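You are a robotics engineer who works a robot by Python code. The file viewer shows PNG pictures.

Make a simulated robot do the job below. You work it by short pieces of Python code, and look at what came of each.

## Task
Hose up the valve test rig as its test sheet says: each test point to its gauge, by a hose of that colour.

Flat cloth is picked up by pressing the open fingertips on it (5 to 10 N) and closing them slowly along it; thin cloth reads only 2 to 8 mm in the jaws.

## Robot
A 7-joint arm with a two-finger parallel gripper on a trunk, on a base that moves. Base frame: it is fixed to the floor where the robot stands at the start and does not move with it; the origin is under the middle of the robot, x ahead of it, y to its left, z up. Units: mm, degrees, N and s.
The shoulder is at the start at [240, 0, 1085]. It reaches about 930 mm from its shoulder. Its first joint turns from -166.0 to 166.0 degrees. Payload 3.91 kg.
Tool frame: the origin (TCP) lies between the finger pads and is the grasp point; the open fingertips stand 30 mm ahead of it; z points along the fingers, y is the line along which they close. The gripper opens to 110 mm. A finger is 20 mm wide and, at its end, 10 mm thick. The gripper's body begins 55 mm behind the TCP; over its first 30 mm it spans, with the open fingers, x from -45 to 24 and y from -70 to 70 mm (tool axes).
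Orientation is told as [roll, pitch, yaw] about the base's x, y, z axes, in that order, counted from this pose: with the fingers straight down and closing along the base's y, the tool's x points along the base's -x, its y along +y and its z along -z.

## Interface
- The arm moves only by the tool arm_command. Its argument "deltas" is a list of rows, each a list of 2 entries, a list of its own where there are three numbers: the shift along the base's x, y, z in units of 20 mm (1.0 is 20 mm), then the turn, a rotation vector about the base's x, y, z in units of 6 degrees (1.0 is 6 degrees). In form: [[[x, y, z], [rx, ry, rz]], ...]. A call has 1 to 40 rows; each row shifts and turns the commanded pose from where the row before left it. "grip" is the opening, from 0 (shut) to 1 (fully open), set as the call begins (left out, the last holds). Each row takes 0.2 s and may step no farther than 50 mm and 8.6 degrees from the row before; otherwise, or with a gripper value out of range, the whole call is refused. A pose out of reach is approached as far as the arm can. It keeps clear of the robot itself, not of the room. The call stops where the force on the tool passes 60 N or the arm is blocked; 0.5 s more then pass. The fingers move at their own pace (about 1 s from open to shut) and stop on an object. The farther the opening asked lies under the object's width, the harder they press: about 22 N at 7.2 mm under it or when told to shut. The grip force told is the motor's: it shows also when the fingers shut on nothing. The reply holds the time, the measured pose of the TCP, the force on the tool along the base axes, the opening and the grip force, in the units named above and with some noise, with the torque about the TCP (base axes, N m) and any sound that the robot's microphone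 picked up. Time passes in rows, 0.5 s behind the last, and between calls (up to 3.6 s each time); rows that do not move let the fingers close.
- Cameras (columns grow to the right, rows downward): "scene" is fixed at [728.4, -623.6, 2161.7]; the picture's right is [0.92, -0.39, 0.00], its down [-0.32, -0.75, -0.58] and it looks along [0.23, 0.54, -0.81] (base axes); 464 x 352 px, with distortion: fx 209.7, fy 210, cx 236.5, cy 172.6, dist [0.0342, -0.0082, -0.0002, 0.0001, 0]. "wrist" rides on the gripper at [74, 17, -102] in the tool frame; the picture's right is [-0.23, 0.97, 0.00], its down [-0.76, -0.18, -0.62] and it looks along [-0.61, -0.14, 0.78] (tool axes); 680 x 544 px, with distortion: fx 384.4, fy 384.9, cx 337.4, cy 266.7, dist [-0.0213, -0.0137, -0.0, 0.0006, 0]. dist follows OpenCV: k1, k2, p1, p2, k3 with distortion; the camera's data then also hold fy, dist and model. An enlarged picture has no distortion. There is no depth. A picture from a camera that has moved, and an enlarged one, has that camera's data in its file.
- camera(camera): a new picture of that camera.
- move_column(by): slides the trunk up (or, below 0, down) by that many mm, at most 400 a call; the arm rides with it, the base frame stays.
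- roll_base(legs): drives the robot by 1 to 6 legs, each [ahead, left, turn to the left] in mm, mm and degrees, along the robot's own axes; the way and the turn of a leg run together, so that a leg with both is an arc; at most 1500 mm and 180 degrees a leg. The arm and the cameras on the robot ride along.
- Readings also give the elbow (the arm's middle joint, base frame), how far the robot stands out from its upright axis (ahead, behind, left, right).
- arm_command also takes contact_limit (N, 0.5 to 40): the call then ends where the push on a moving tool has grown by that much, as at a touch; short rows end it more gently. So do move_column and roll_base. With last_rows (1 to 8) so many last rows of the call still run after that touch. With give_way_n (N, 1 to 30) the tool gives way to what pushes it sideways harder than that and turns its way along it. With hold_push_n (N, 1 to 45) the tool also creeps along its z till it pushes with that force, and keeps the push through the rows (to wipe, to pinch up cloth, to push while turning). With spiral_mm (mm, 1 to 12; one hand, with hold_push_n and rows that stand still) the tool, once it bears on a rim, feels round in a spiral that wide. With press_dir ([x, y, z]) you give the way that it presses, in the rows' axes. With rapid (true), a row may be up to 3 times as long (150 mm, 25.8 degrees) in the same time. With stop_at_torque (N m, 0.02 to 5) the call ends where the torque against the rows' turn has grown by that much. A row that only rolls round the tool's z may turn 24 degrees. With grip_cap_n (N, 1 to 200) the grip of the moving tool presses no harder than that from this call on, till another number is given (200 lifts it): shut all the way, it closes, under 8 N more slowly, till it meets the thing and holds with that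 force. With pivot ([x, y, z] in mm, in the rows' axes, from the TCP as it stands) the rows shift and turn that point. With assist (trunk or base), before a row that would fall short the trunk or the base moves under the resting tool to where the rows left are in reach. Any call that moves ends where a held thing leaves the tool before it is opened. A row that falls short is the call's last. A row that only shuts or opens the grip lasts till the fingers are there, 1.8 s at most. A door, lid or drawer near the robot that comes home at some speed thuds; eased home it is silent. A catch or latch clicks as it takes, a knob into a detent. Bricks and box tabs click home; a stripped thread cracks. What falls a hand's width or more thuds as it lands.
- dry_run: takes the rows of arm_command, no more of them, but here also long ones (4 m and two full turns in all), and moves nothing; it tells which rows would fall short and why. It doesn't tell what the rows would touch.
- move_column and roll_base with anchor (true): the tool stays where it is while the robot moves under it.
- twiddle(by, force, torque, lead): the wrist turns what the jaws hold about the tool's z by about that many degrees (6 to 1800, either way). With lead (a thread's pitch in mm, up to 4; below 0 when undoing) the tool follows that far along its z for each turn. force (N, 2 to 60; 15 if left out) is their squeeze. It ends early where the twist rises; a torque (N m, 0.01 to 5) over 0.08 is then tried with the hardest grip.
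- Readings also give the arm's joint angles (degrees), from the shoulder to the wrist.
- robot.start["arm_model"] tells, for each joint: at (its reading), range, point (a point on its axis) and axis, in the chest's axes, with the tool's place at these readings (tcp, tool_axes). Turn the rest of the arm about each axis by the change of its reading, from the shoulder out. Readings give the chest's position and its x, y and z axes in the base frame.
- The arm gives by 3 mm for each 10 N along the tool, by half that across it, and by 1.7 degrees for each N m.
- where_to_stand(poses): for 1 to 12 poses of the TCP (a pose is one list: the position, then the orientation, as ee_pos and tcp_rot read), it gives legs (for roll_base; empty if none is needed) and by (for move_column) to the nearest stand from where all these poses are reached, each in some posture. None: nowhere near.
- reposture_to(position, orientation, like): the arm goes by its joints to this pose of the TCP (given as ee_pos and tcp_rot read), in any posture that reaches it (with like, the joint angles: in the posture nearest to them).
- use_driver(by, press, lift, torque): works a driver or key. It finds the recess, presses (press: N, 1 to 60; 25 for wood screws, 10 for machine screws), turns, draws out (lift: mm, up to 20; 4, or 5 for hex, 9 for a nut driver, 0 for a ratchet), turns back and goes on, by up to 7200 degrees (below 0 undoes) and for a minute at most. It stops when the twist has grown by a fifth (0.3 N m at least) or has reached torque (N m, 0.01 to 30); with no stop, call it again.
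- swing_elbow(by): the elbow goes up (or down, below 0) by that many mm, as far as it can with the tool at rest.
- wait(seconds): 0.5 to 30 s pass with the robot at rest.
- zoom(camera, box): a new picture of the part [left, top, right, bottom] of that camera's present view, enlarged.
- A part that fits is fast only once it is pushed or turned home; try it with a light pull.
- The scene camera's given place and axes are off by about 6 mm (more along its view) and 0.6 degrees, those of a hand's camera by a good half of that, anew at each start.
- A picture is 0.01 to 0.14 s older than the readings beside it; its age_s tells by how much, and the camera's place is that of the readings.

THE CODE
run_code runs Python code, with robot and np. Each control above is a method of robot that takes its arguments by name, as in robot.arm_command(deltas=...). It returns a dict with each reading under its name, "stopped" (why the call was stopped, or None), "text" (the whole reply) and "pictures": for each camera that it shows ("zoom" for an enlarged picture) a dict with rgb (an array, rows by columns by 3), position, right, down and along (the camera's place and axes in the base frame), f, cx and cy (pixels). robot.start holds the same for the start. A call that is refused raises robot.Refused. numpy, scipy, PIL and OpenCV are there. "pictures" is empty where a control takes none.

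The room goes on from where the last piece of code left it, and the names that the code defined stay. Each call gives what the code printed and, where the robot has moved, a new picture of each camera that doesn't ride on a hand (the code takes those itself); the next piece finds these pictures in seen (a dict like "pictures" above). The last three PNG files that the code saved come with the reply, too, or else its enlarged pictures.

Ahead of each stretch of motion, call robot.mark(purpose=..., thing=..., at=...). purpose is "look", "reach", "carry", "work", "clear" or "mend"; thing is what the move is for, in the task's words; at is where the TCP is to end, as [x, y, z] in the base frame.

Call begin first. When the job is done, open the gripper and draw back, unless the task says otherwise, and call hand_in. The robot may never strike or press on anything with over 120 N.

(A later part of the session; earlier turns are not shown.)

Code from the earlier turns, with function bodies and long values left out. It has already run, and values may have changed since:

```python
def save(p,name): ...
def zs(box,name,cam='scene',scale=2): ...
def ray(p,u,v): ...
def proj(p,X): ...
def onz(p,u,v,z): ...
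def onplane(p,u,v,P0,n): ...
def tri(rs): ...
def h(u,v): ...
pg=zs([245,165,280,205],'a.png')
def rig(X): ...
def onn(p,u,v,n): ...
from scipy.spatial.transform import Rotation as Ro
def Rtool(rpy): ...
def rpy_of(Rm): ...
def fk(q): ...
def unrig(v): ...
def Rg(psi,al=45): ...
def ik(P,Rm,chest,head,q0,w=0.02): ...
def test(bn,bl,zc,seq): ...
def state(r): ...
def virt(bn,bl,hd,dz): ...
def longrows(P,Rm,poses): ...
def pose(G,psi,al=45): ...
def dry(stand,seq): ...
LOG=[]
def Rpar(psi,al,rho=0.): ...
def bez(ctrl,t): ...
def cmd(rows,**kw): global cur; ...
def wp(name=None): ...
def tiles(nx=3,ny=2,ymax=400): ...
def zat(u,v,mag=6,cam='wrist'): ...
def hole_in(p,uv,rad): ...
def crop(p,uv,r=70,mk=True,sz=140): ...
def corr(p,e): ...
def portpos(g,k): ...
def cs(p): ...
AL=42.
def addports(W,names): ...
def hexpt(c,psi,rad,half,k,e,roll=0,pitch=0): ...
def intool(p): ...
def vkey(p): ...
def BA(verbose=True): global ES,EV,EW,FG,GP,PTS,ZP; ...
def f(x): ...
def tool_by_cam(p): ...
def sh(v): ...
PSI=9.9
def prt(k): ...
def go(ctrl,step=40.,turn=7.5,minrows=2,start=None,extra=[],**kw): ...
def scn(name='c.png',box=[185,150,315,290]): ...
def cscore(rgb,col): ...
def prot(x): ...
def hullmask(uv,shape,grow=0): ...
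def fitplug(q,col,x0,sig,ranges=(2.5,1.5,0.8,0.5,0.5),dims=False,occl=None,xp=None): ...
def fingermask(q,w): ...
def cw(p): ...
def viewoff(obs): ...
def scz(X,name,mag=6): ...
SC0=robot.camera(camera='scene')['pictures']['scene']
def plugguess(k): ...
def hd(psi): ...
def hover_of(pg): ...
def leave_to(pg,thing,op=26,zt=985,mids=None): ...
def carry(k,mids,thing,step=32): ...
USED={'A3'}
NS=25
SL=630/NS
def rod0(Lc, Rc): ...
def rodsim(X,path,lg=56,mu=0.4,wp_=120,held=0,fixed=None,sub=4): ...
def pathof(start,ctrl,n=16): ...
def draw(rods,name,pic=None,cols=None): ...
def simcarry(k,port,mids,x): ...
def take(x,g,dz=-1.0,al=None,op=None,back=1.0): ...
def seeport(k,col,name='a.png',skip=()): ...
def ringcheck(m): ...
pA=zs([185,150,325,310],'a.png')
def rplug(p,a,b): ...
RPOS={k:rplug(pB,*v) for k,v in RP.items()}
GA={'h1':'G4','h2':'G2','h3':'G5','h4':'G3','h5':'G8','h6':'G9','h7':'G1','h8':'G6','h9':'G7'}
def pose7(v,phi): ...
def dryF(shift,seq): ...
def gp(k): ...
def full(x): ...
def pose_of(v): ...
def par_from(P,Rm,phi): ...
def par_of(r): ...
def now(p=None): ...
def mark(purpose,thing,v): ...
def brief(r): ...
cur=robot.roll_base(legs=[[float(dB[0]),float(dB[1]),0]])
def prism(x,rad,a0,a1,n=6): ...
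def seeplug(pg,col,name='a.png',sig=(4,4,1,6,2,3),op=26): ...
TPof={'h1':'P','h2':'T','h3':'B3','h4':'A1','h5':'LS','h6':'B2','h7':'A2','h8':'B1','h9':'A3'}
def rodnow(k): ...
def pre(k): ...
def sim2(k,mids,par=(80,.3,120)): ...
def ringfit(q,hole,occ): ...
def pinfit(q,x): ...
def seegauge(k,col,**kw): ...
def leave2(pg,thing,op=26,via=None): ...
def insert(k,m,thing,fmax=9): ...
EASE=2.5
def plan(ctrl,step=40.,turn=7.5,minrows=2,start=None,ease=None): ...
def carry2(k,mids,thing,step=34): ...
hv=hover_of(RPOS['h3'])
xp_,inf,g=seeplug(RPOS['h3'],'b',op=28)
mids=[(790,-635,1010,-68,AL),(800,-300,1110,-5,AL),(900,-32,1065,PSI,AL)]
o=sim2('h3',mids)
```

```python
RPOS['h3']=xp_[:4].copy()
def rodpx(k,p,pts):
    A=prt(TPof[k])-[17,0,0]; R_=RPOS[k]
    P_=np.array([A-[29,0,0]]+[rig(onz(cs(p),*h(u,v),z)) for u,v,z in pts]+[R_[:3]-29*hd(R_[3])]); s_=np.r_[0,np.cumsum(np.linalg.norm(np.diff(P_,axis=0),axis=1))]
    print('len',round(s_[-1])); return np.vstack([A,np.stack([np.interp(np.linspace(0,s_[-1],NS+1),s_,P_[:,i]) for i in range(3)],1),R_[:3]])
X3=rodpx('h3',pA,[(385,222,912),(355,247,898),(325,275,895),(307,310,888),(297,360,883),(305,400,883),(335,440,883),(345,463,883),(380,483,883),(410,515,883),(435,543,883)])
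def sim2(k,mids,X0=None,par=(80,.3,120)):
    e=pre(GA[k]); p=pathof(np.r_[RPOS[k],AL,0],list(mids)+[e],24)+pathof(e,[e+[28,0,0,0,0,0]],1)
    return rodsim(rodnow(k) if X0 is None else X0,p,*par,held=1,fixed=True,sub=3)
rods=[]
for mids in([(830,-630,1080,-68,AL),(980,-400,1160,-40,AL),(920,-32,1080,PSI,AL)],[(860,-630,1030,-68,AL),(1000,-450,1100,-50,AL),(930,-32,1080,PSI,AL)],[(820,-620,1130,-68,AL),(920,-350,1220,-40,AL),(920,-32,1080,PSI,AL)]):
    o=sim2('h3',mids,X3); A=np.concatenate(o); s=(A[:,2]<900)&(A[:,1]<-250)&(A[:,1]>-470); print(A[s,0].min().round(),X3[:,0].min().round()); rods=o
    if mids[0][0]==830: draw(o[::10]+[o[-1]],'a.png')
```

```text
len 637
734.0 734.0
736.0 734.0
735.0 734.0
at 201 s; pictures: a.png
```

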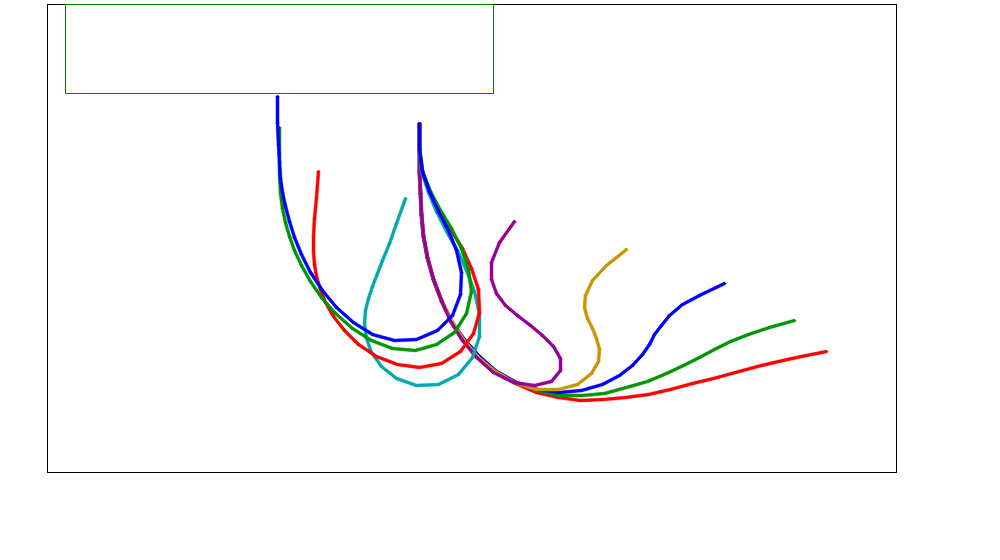

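```python
take(xp_,g,dz=-1.4,back=1.5)
carry2('G5',[(830,-630,1080,-68,AL),(980,-400,1160,-40,AL),(920,-32,1080,PSI,AL)],'blue hose from B3 to gauge 5')
m=seegauge('G5','b'); pn=scn('b.png',[185,135,325,295])
```

```text
t 203.4 G [ 790.  -637.9  887.1  -68.4   42.1    0.4] F [-0.4  0.2  2.4] w 28.1 J [-30  86 103 120 122  43 -34] el [ 793 -133 1124] 
   down [ 3.6  0.3  0.3 -0.1  0.1  0.4]
t 203.9 G [ 788.8 -637.6  887.1  -68.6   42.     0.2] F [-0.7  0.   3.7] w 16.5 J [-30  86 103 120 122  43 -34] el [ 794 -134 1125] 
dn 0 26
t 209.5 G [1045.9  -31.1 1042.6   10.2   42.     0.2] F [-0.7  0.6 -0.4] w 16.5 J [-86  99  88 106 105  54 -37] el [ 565  113 1211] 
in hand [ 2.  -0.1  1.8] [10.6  1.   2.2] {'n': 55.0, 'good': 54.0, 'rms': 0.12, 'cost': 4.06} holes ['G5', 'G6', 'G3', 'G7'] off [-0.1 -0.   0.2] res 0.28 
  hole-tip [13.  -0.2  0.6]
  pin: side -0.04 width 6.55 end 28.2
at 210 s; pictures: scene, a.png, b.png
```

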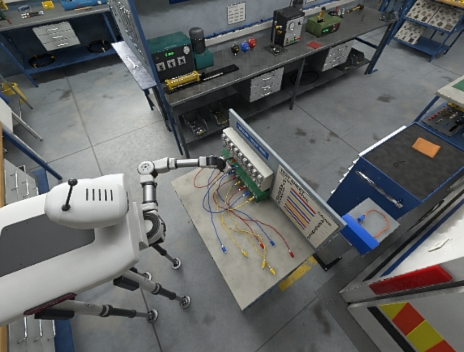

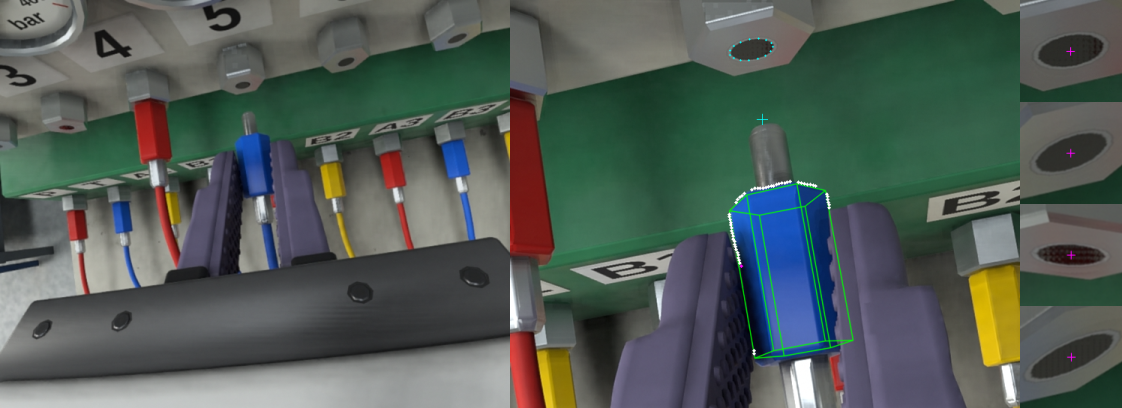

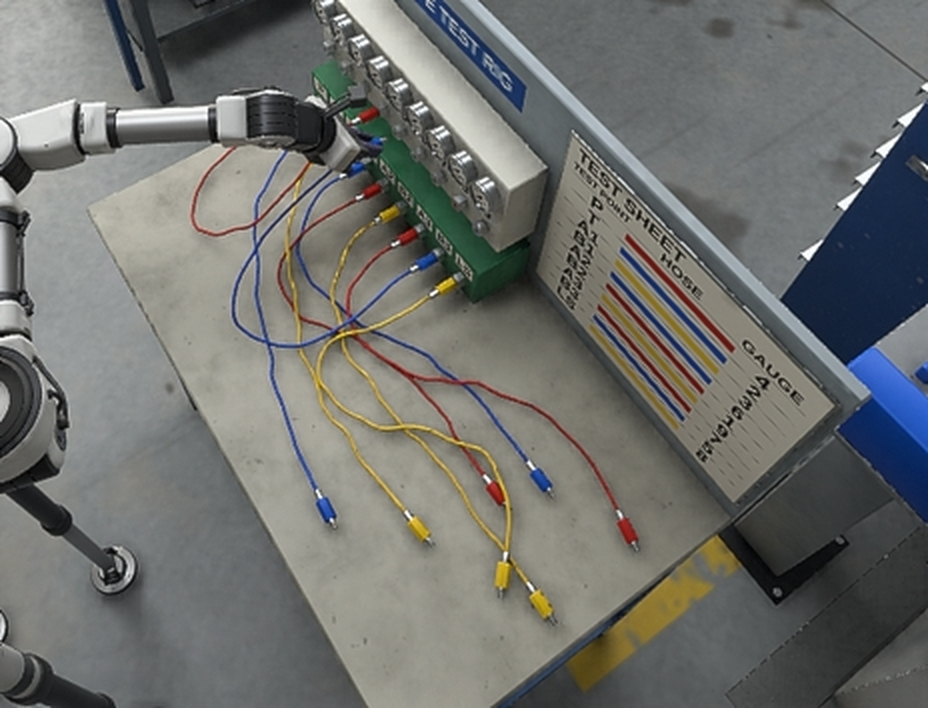

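```python
insert('G5',m,'blue plug at gauge 5')
RPOS['h2']=rplug(pn,(335,529),(317,489)); print(RPOS['h2'])
leave2(RPOS['h2'],('blue plug in gauge 5','free plug of the blue hose from T'),op=28)
xp_,inf,g=seeplug(RPOS['h2'],'b',op=28); pn=scn('b.png',[185,135,325,295])
```

```text
t 213.6 G [1075.   -30.5 1044.6   10.1   41.9    0.2] F [-2.8 -3.1 -0.3] w 16.5 J [-82  99  88 100 104  54 -35] el [ 585  104 1209] stopped in row 18: touch heard: snap
   depth 14.2 lateral [ 0.4 -0.5] snap True
t 214.9 G [1075.   -30.5 1044.6   10.2   42.1    0.2] F [ 0.6 -0.7 -0.1] w 16.5 J [-82  99  88 100 104  54 -35] el [ 585  104 1209] stopped in row 4: touch
   pull moved 0.4
[ 726.6 -409.8  888.6  -86.8]
t 215.7 G [1073.2  -31.6 1043.1   10.1   42.     0.2] F [-0.2 -0.4  0.2] w 27.6 J [-82  99  88 100 104  54 -35] el [ 585  104 1209] 
t 219.3 G [ 727.8 -393.5  923.8  -86.7   42.1   -0.2] F [-0.9  0.1 -0.5] w 27.6 J [-78  78  97 141  84  57  29] el [ 605   90 1074] 
plug [ 726.9 -412.2  887.   -84.6   -0.    -1.3] guess [ 726.6 -409.8  888.6  -86.8] {'n': 130.0, 'good': 130.0, 'rms': 0.05, 'cost': 2.59}
at 219 s; pictures: scene, a.png, b.png
```

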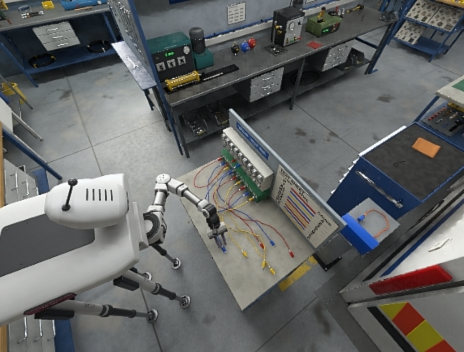

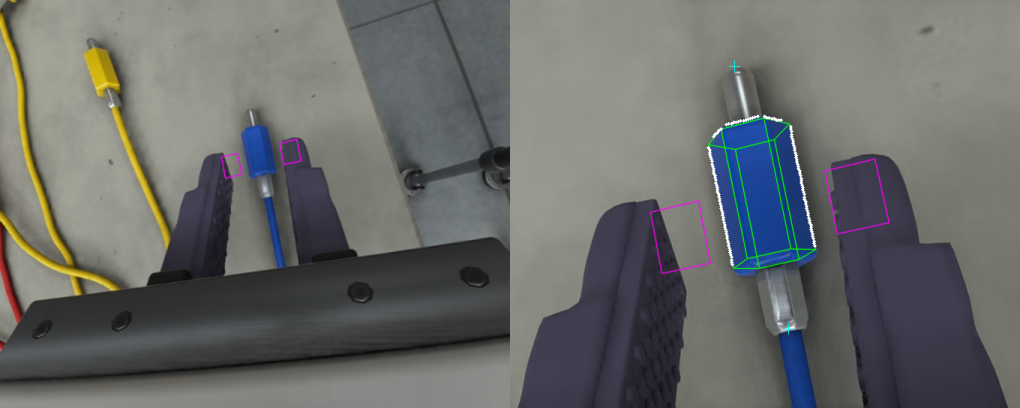

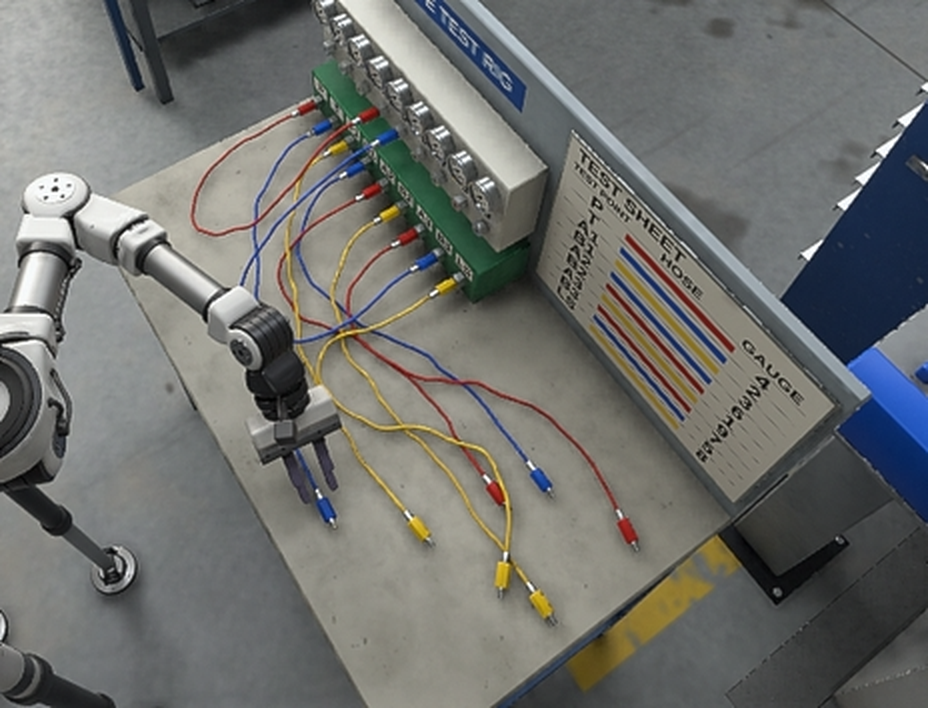

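```python
take(xp_,g,dz=-1.4,back=0.5)
carry2('G2',[(745,-385,990,-84,AL),(870,-200,1110,-40,AL),(860,125,1110,5,AL)],'blue hose from T to gauge 2')
m=seegauge('G2','b'); pn=scn('b.png',[185,135,325,295])
```

```text
t 221.4 G [ 726.1 -410.1  887.1  -85.2   42.1   -0.3] F [-1.7 -0.9  3. ] w 27.3 J [-76  76 104 140  92  53  25] el [ 620   79 1055] 
   down [ 0.4 -1.7  1.7 -0.4  0.1 -0.2]
t 222.2 G [ 727.  -409.6  886.9  -85.    42.1   -0.1] F [-1.6  0.3  2.2] w 16.7 J [-76  76 104 140  93  53  25] el [ 615   83 1060] 
dn 0 25
t 227.8 G [1045.4  124.8 1044.9    9.9   41.9    0. ] F [-0.6 -0.8  0.1] w 16.7 J [-91  93  84  87  92  54  -7] el [ 532  125 1177] 
in hand [-0.3 -0.   1.5] [9.9 0.8 1.8] {'n': 52.0, 'good': 50.0, 'rms': 0.11, 'cost': 3.3} holes ['G2', 'G1', 'G3'] off [ 0.3  1.1 -0.2] res 0.2 
  hole-tip [15.3  1.2  0.3]
  pin: side -0.14 width 6.57 end 28.2
at 228 s; pictures: scene, a.png, b.png
```

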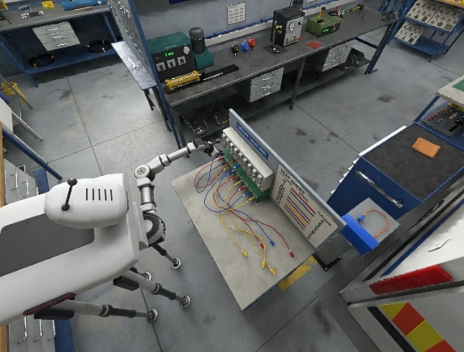

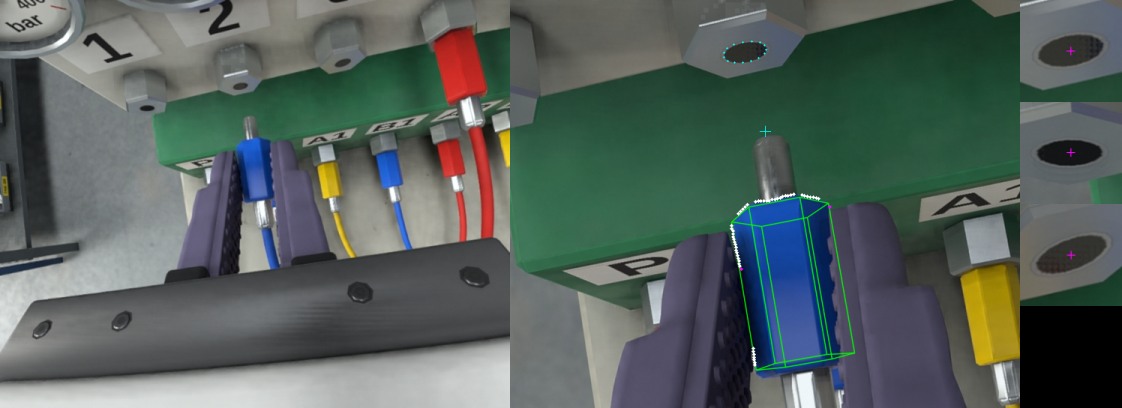

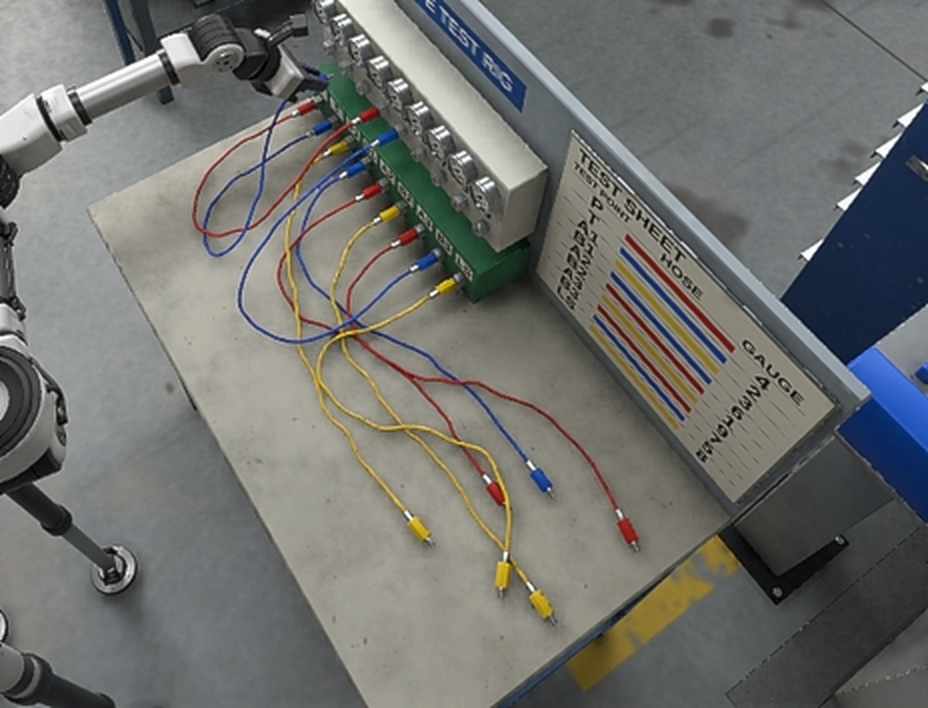

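```python
insert('G2',m,'blue plug at gauge 2')
u,v=proj(cs(SC0),unrig([860,-220,885]))[0]
pC=zs([int(u-20),int(v-15),int(u+20),int(v+15)],'a.png')
pD=zs([225,220,305,295],'b.png')
```

```text
t 231.7 G [1076.6  124.9 1045.2   10.    41.6   -0.1] F [-1.  -1.  -0.7] w 16.7 J [-86  93  84  80  91  55  -5] el [ 566  114 1178] stopped in row 17: touch heard: snap
   depth 15.5 lateral [-0.9  0.5] snap True
t 232.9 G [1076.6  124.9 1045.2   10.    41.6   -0.1] F [ 0.4 -2.6 -0.7] w 16.7 J [-86  93  84  80  91  55  -5] el [ 566  114 1178] stopped in row 3: touch
   pull moved 0.0
at 233 s; pictures: scene, a.png, b.png
```

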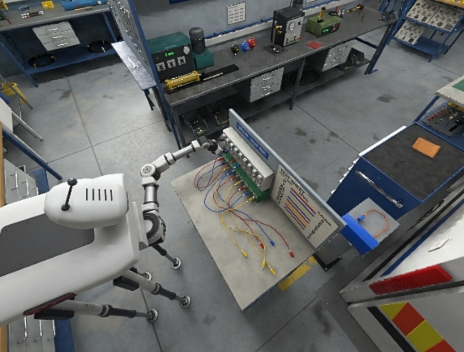

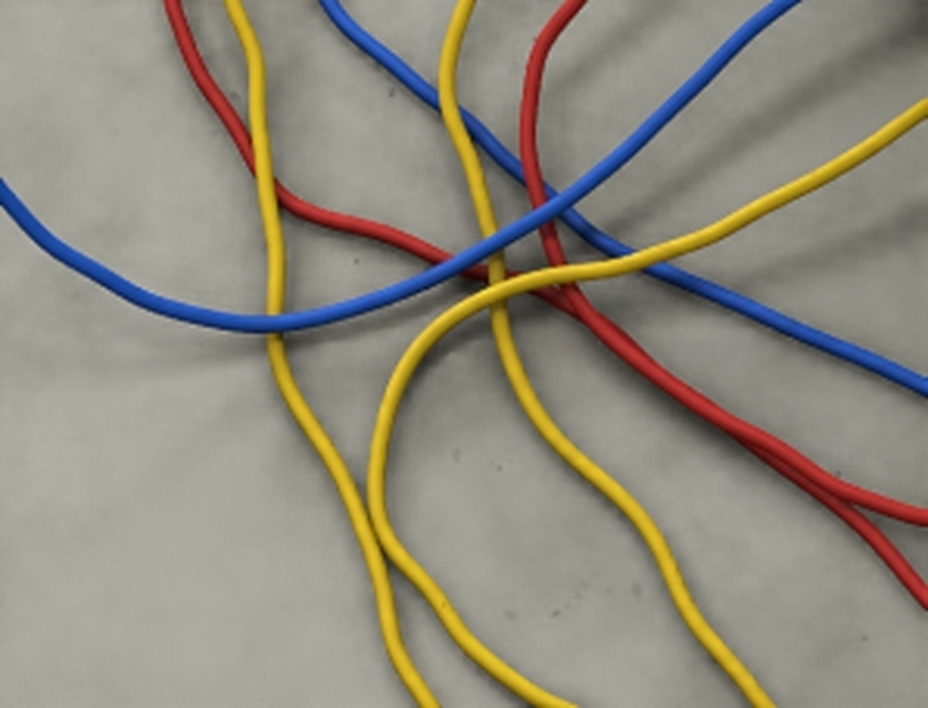

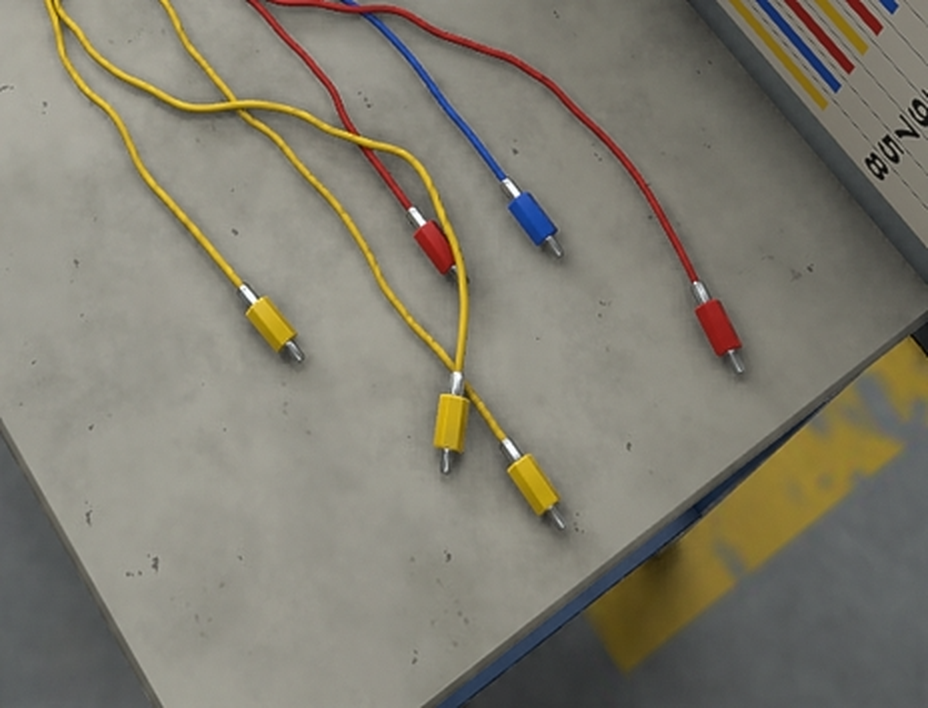

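```python
RPOS['h4']=rplug(pD,(301,361),(243,286)); print(RPOS['h4'])
leave2(RPOS['h4'],('blue plug in gauge 2','free plug of the yellow hose from A1'),op=28)
xp_,inf,g=seeplug(RPOS['h4'],'y',op=28)
```

```text
[ 816.9 -501.4  888.6  -75.3]
t 233.7 G [1075.   127.9 1045.6   10.    41.6   -0.1] F [-0.   0.5 -0.5] w 27.4 J [-86  93  84  80  91  55  -5] el [ 566  114 1178] 
t 237.9 G [ 816.8 -485.   923.4  -75.3   42.2    0.1] F [-0.2 -0.6  0.1] w 27.4 J [-57  83  96 128  96  47   6] el [ 712   16 1107] 
plug [ 816.9 -502.5  887.1  -73.6   -0.1   -1.8] guess [ 816.9 -501.4  888.6  -75.3] {'n': 130.0, 'good': 130.0, 'rms': 0.06, 'cost': 3.26}
at 238 s; pictures: scene, a.png
```

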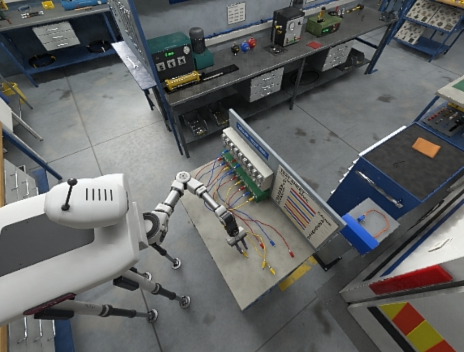

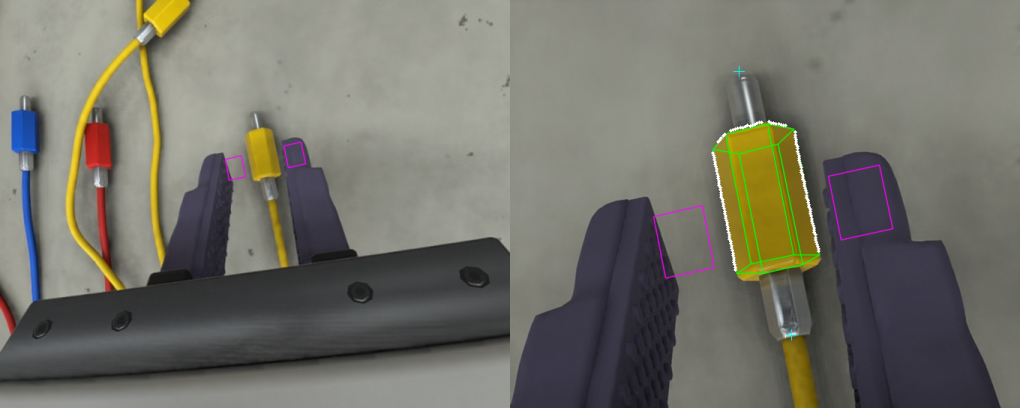

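```python
take(xp_,g,dz=-1.4,back=0.8)
carry2('G3',[(805,-475,990,-70,AL),(810,-220,1080,-40,AL),(820,85,1100,5,AL)],'yellow hose from A1 to gauge 3')
m=seegauge('G3','y'); pn=scn('b.png',[185,135,325,295])
```

```text
t 240.1 G [ 813.9 -500.3  888.4  -73.9   42.3    0.1] F [-0.2  1.3  2. ] w 27.4 J [-55  80 101 126 103  45   2] el [ 716    5 1087] 
   down [-3.2  0.2  0.5 -0.3  0.3  0.2]
t 241.1 G [ 813.8 -500.2  888.4  -73.6   42.1   -0.1] F [-0.1  0.   0.8] w 16.7 J [-55  80 101 126 103  45   1] el [ 716    5 1087] 
dn 0 26
t 243.2 G [ 813.3 -404.   979.3  -61.5   42.3    0.1] F [-0.  -0.1  0.4] w 0.0 J [-73  88  90 138  95  50  -5] el [ 638   81 1137] stopped in row 9: the held thing left the tool stopped in row 9: the held thing left the tool; the commanded pose is now the measured one
Traceback (most recent call last):
  File "code77", line 3, in <module>
    carry2('G3',[(805,-475,990,-70,AL),(810,-220,1080,-40,AL),(820,85,1100,5,AL)],'yellow hose from A1 to gauge 3')
    ~~~~~~^^^^^^^^^^^^^^^^^^^^^^^^^^^^^^^^^^^^^^^^^^^^^^^^^^^^^^^^^^^^^^^^^^^^^^^^^^^^^^^^^^^^^^^^^^^^^^^^^^^^^^^^^
  File "code70", line 22, in carry2
    if r['stopped']: raise RuntimeError(r['stopped'])
                     ^^^^^^^^^^^^^^^^^^^^^^^^^^^^^^^^
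RuntimeError: stopped in row 9: the held thing left the tool; the commanded pose is now the measured one
at 243 s; pictures: scene
```

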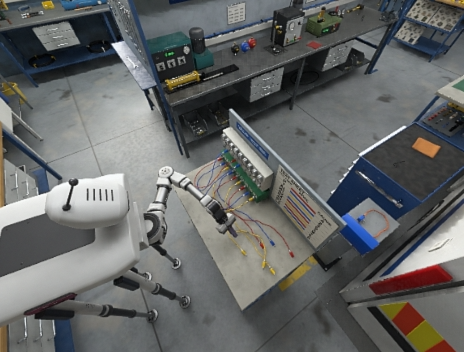

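```python
wp('a.png'); pn=scn('b.png',[185,135,325,295])
def gripload(o,lg=80):
    out=[]
    for X in o:
        a=X[-1]-X[-2]; a/=np.linalg.norm(a); s=np.cross([0,0,1],a)
        t1=(X[-2]-X[-3]); t1/=np.linalg.norm(t1); t2=(X[-3]-X[-4]); t2/=np.linalg.norm(t2)
        M1=2*lg**3/SL*np.cross(t1,a); M2=lg**3/SL*np.cross(t2,t1); out.append((M1+(M1-M2)*29/SL)@s)
    return np.array(out)/1e3
def taut(k,pts=None):
    A=prt(TPof[k])-[17,0,0]; R_=RPOS[k]; X=rodnow(k); return rodsim(X,[np.r_[R_,AL,0]]*3,80,.3,120,held=1,fixed=True,sub=3)[-1]
for nm,k,mids in [('h1 ok','h1',[(740,-350,990,-92,AL),(900,-150,1090,-25,AL),(950,20,1055,PSI,AL)]),('h2 slip','h2',[(725,-410,1000,-88,AL),(850,-130,1110,-25,AL),(900,125,1075,PSI,AL)]),
   ('h3 ok','h3',[(830,-630,1080,-68,AL),(980,-400,1160,-40,AL),(920,-32,1080,PSI,AL)]),('h2 ok','h2',[(745,-385,990,-84,AL),(870,-200,1110,-40,AL),(860,125,1110,5,AL)]),('h4 slip','h4',[(805,-475,990,-70,AL),(810,-220,1080,-40,AL),(820,85,1100,5,AL)])]:
    print(nm,gripload(sim2(k,mids,taut(k)))[1:50:3].round())
```

```text
h1 ok [ 7.  9. 10. 11. 12. 12. 12. 12. 12. 11. 12. 12. 12. 12. 12. 12. 13.]
h2 slip [ 7.  9. 10. 11. 12. 12. 11. 11. 11. 11. 11. 12. 12. 12. 12. 13. 13.]
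h3 ok [ 8. 11. 13. 15. 16. 17. 18. 18. 19. 19. 19. 19. 18. 17. 16. 17. 18.]
h2 ok [ 7.  9. 10. 11. 12. 12. 12. 12. 12. 12. 12. 12. 12. 13. 13. 13. 13.]
h4 slip [ 7.  9. 10. 11. 11. 11. 10. 10. 10. 11. 13. 14. 15. 15. 16. 16. 16.]
at 243 s; pictures: a.png, b.png
```

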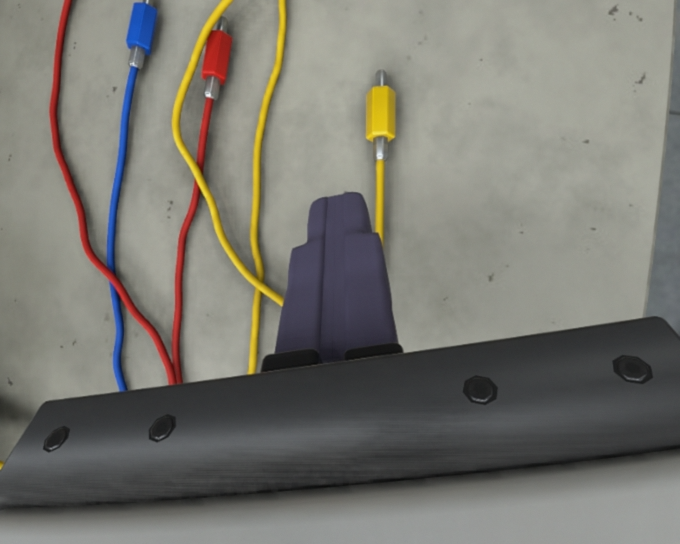

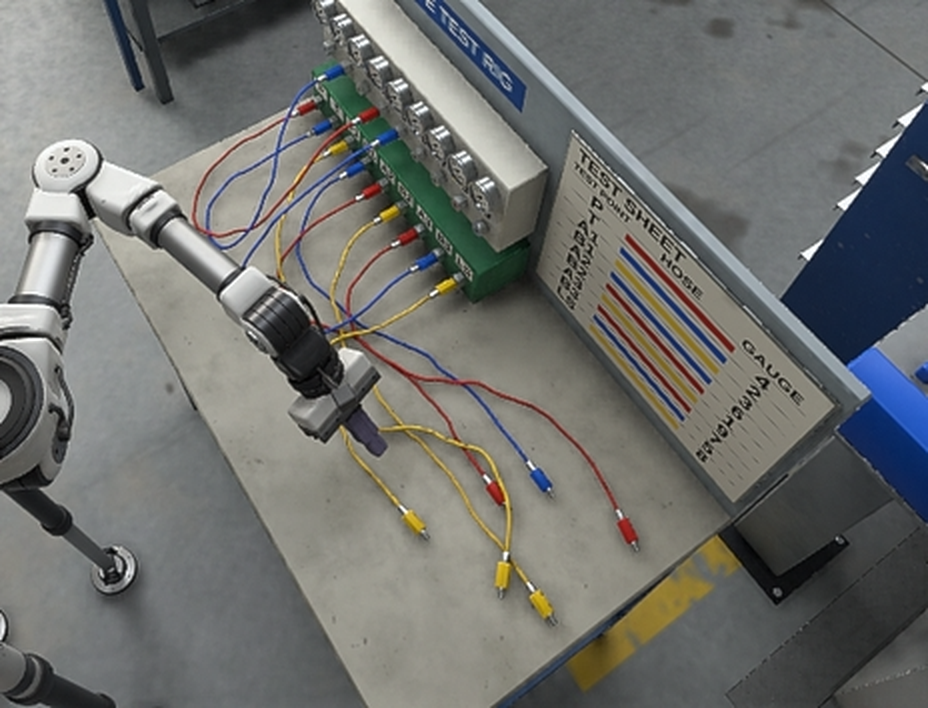

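```python
W=cw(wp()); a,b=onz(W,381,70,887.6),onz(W,380,159,887.6)
RPOS['h4']=np.r_[rig((a+b)/2),np.degrees(np.arctan2(*(a-b)[1::-1]))]; print(RPOS['h4'])
mark('mend','slipped plug of the yellow hose from A1',np.r_[RPOS['h4'],AL])
hv=hover_of(RPOS['h4'])
go([np.r_[hv[:3]+[0,10,35],hv[3:]],hv],grip=28/110,step=25)
xp_,inf,g=seeplug(RPOS['h4'],'y',op=28)
```

```text
[ 816.3 -490.9  887.6  -72. ]
t 244.7 G [ 812.8 -476.8  920.1  -72.1   42.1    0.1] F [ 0.5 -0.3  0.4] w 28.0 J [-59  83  97 130  99  47   1] el [ 701   27 1106] 
plug [ 817.5 -490.4  887.4  -71.7   -0.5   -0.8] guess [ 816.3 -490.9  887.6  -72. ] {'n': 130.0, 'good': 130.0, 'rms': 0.06, 'cost': 2.62}
at 245 s; pictures: scene, a.png
```

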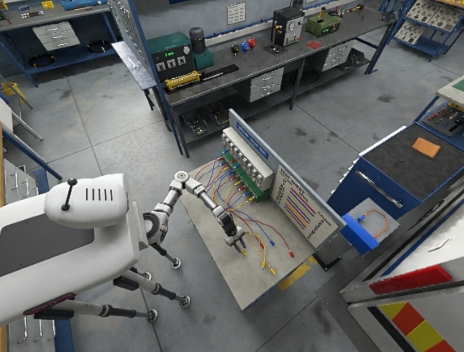

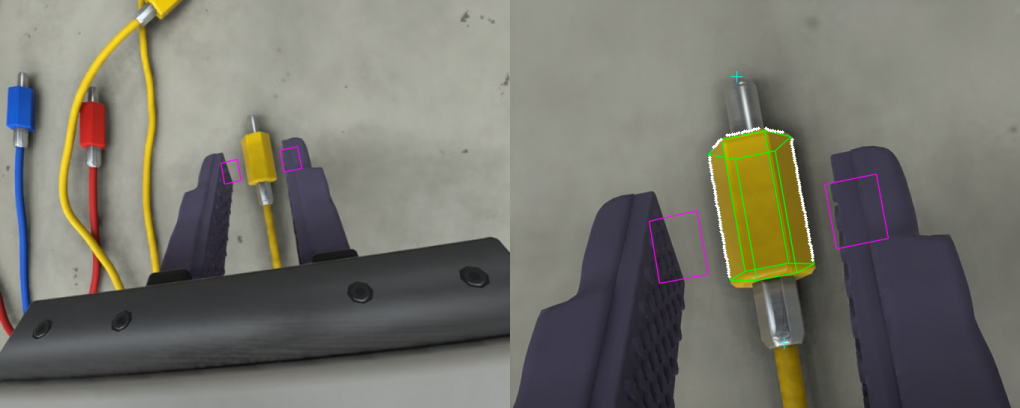

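```python
take(xp_,g,dz=-1.4,back=0.8)
carry2('G3',[(825,-485,1070,-68,AL),(860,-230,1120,-35,AL),(820,85,1105,5,AL)],'yellow hose from A1 to gauge 3')
m=seegauge('G3','y'); pn=scn('b.png',[185,135,325,295])
```

```text
t 246.8 G [ 816.3 -488.3  889.4  -71.7   42.2    0.1] F [-0.5  0.3  0.1] w 28.0 J [-57  80 101 128 104  45   0] el [ 707   14 1090] 
   down [-1.9 -0.7  1.8 -0.1  0.3  0.1]
t 247.6 G [ 816.2 -488.2  889.3  -71.7   42.2    0.1] F [-1.2 -0.5 -0.6] w 16.8 J [-57  80 101 128 104  45   0] el [ 707   14 1090] 
dn 0 26
t 253.2 G [1048.    74.7 1045.2    9.8   41.6   -0.1] F [-0.4 -0.3  0.1] w 16.8 J [-90  92  82  94  99  57 -16] el [ 540  126 1172] 
in hand [ 1.4 -0.3  1.3] [10.4 -0.2 -0.3] {'n': 70.0, 'good': 65.0, 'rms': 0.14, 'cost': 7.35} holes ['G3', 'G1'] off [0.5 0.3 0.1] res 0.03 
  hole-tip [12.9 -1.8  0.2]
  pin: side -0.11 width 6.60 end 28.2
at 253 s; pictures: scene, a.png, b.png
```

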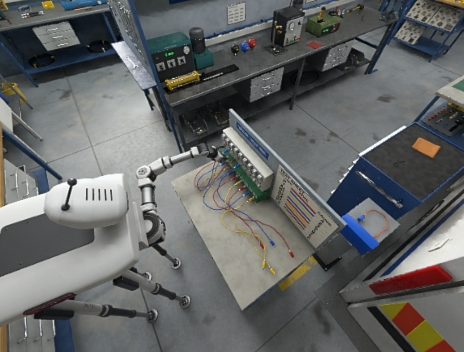

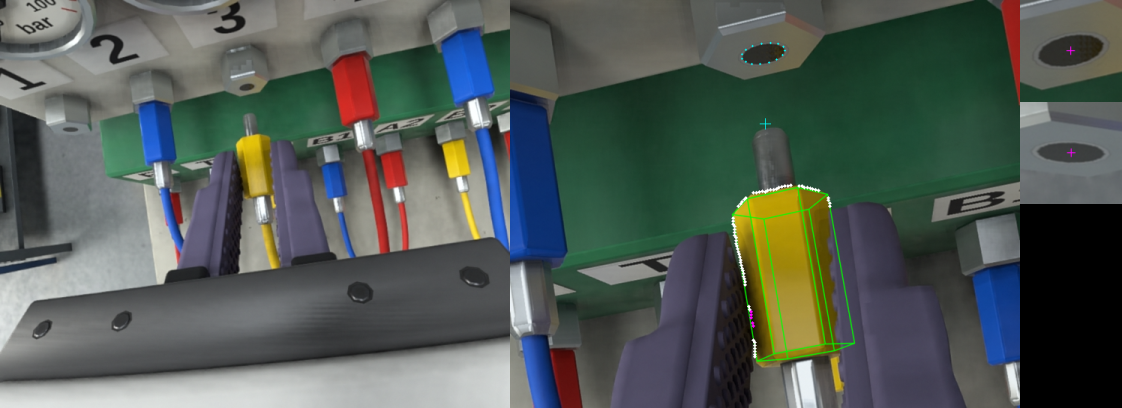

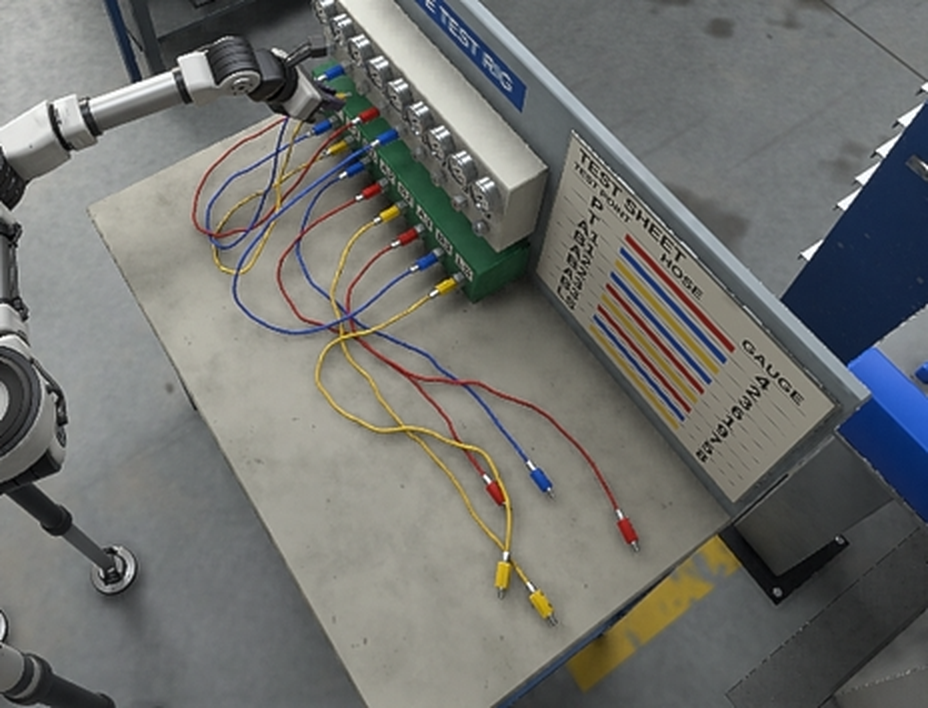

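```python
insert('G3',m,'yellow plug at gauge 3')
RPOS['h5']=rplug(pD,(446,472),(458,372)); print(RPOS['h5'])
pg=RPOS['h5'].copy(); pg[:3]+=14*hd(pg[3])
leave2(pg,('yellow plug in gauge 3','free plug of the yellow hose from LS'),op=26)
xp_,inf,g=seeplug(RPOS['h5'],'y',op=26,sig=(4,4,1,6,4,5))
```

```text
t 255.7 G [1061.    74.8 1044.7    9.9   41.5    0.1] F [-2.7  0.6  0.3] w 16.8 J [-88  92  83  91  98  57 -16] el [ 555  124 1171] stopped in row 9: touch
   depth 2.3 lateral [ 0.9 -0.9] snap False
Traceback (most recent call last):
  File "code81", line 2, in <module>
    insert('G3',m,'yellow plug at gauge 3')
    ~~~~~~^^^^^^^^^^^^^^^^^^^^^^^^^^^^^^^^^
  File "code63", line 14, in insert
    if not r['stopped'] or depth<9.5 or not snap: raise RuntimeError('not home')
                                                  ^^^^^^^^^^^^^^^^^^^^^^^^^^^^^^
RuntimeError: not home
at 256 s; pictures: scene
```

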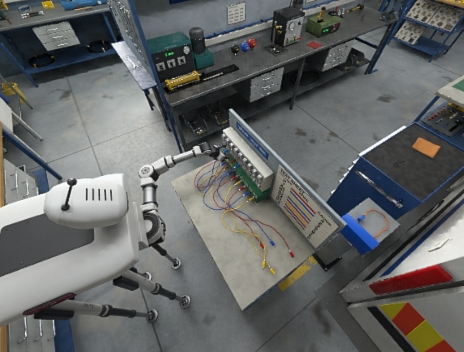

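```python
m=seegauge('G3','y'); save(zat(330,150,mag=6),'b.png'); print(cur['moment'])
pn=scz(prt('G3'),'c.png')
```

```text
in hand [ 1.4 -0.3  1.4] [10.2  0.1 -0.7] {'n': 70.0, 'good': 64.0, 'rms': 0.14, 'cost': 4.83} holes ['G3', 'G1'] off [ 1.2  0.7 -0.5] res 0.16 
  hole-tip [-1.6 -0.6  0.1]
  pin: side -0.14 width 6.90 end 29.3
[-0.03, 0.08, 0.03]
at 256 s; pictures: a.png, b.png, c.png
```

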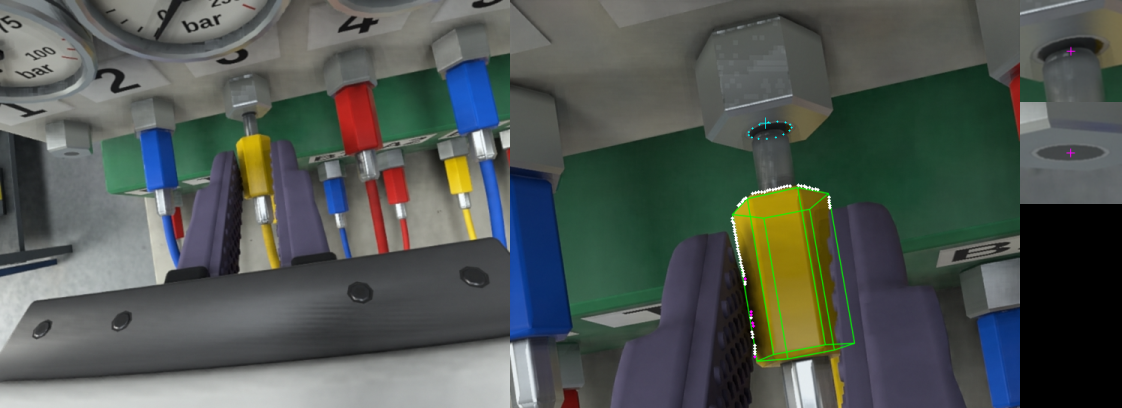

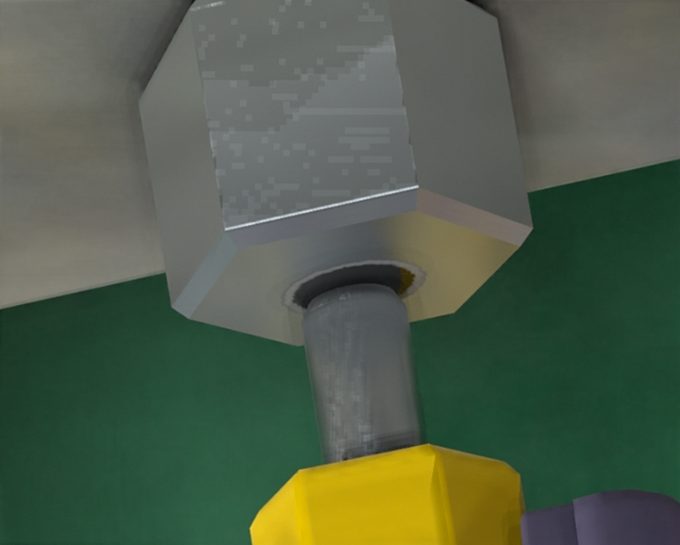

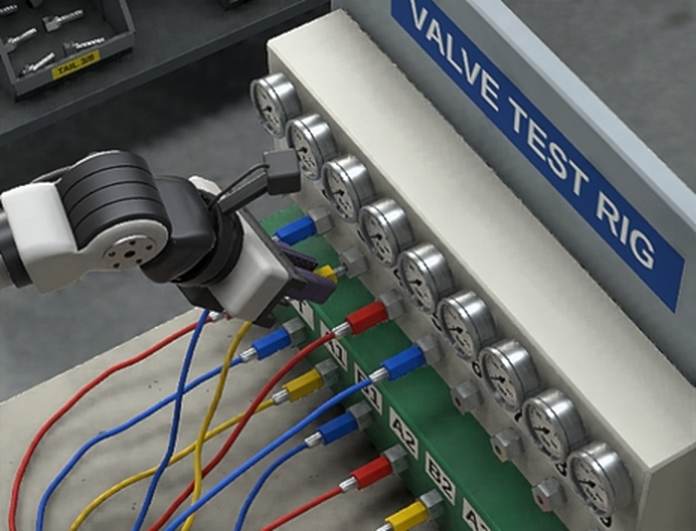

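```python
g=now()
r=cmd([sh((-1.2,0,0.6)),sh((0,-0.3,1.1))]+[sh((1.8,0,0))]*6+[sh((1.3,0,0))]*9,contact_limit=9); g2=now(); print(g2-g)
save(zat(330,188,mag=2.8),'a.png')
if 'snap' in r['text'] and r['stopped']:
    r=cmd([sh((-0.8,0,0))]*6,contact_limit=3.5); print(now()-g2)
```

```text
t 258.8 G [1073.3   74.1 1046.7   10.2   41.5   -0.1] F [-3.   0.5 -1.7] w 16.8 J [-86  92  82  88  98  57 -15] el [ 566  119 1172] stopped in row 13: touch heard: snap
[11.7 -0.7  2.1  0.1  0.1 -0.1]
t 260.2 G [1073.3   74.1 1046.7   10.1   41.9   -0.1] F [ 0.3  0.6 -0.3] w 16.8 J [-86  92  82  88  98  57 -15] el [ 563  118 1171] stopped in row 4: touch
[-0.3  0.4  1.8 -0.   0.2 -0.1]
at 260 s; pictures: scene, a.png
```

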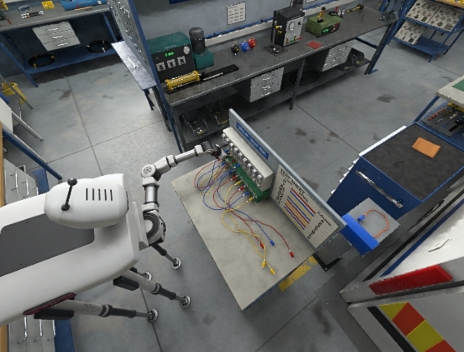

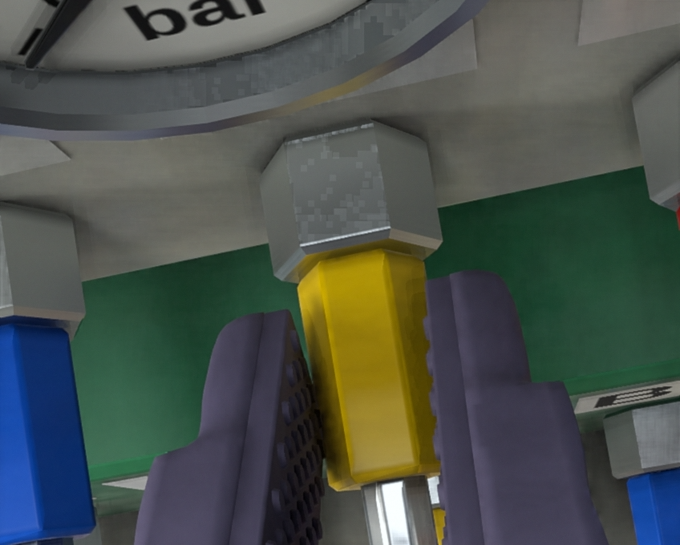

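```python
USED.add('G3')
RPOS['h5']=rplug(pD,(446,472),(458,372)); print(RPOS['h5'])
pg=RPOS['h5'].copy(); pg[:3]+=14*hd(pg[3])
leave2(pg,('yellow plug in gauge 3','free plug of the yellow hose from LS'),op=26)
xp_,inf,g=seeplug(RPOS['h5'],'y',op=26,sig=(4,4,1,6,4,5))
```

```text
[ 875.4 -608.2  888.6 -124.7]
t 260.7 G [1073.9   72.7 1046.6   10.2   41.8    0. ] F [-0.2  0.  -0.2] w 25.6 J [-86  92  82  89  98  57 -16] el [ 563  120 1174] 
t 265.4 G [ 875.1 -608.2  922.  -124.7   42.     0.1] F [0.9 0.7 0.1] w 25.6 J [-21  77  82  77  65  80  72] el [ 794 -190 1075] 
plug [ 874.7 -609.2  891.4 -124.7   -5.1    3.9] guess [ 875.4 -608.2  888.6 -124.7] {'n': 132.0, 'good': 131.0, 'rms': 0.12, 'cost': 17.56}
at 265 s; pictures: scene, a.png
```

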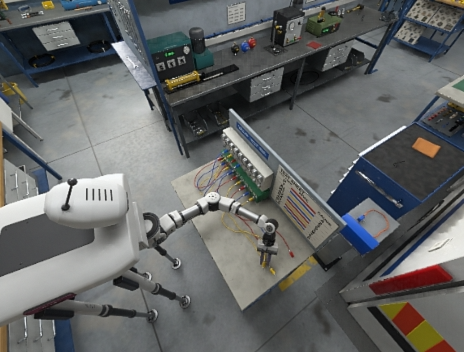

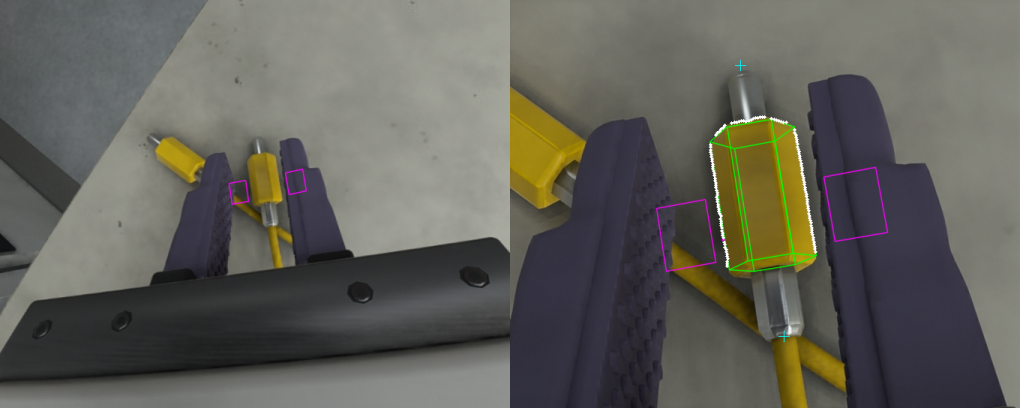

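```python
x_=xp_.copy(); x_[2]=887.3; x_[:3]+=1.5*hd(xp_[3]-90)
take(x_,g,dz=-1.2,back=-2.0,al=39)
save(zat(330,225,mag=3.5),'c.png')
RPOS['h5']=xp_[:4].copy()
X5=rodpx('h5',pA,[(410,243,912),(380,258,902),(345,268,895),(325,285,888),(318,310,884),(335,340,883),(370,358,884),(410,360,889),(450,367,889),(485,380,890),(503,410,898),(508,450,895)])
mids=[(880,-605,1070,-115,AL),(940,-430,1140,-50,AL),(880,-170,1090,PSI,AL)]
o=sim2('h5',mids,X5); draw(o[::10]+[o[-1]],'b.png')
```

```text
t 267.8 G [ 873.5 -606.6  887.8 -124.8   39.1    0. ] F [ 0.7 -1.1  2.6] w 25.6 J [-20  75  85  77  68  79  73] el [ 796 -191 1066] stopped in row 7: touch
   down [1.8 0.3 1.1 0.  0.  0.1]
t 268.4 G [ 874.4 -607.   888.  -124.8   39.1    0. ] F [0.5 1.1 0.2] w 16.8 J [-20  75  85  77  68  79  73] el [ 796 -191 1066] 
len 639
at 268 s; pictures: scene, c.png, b.png
```

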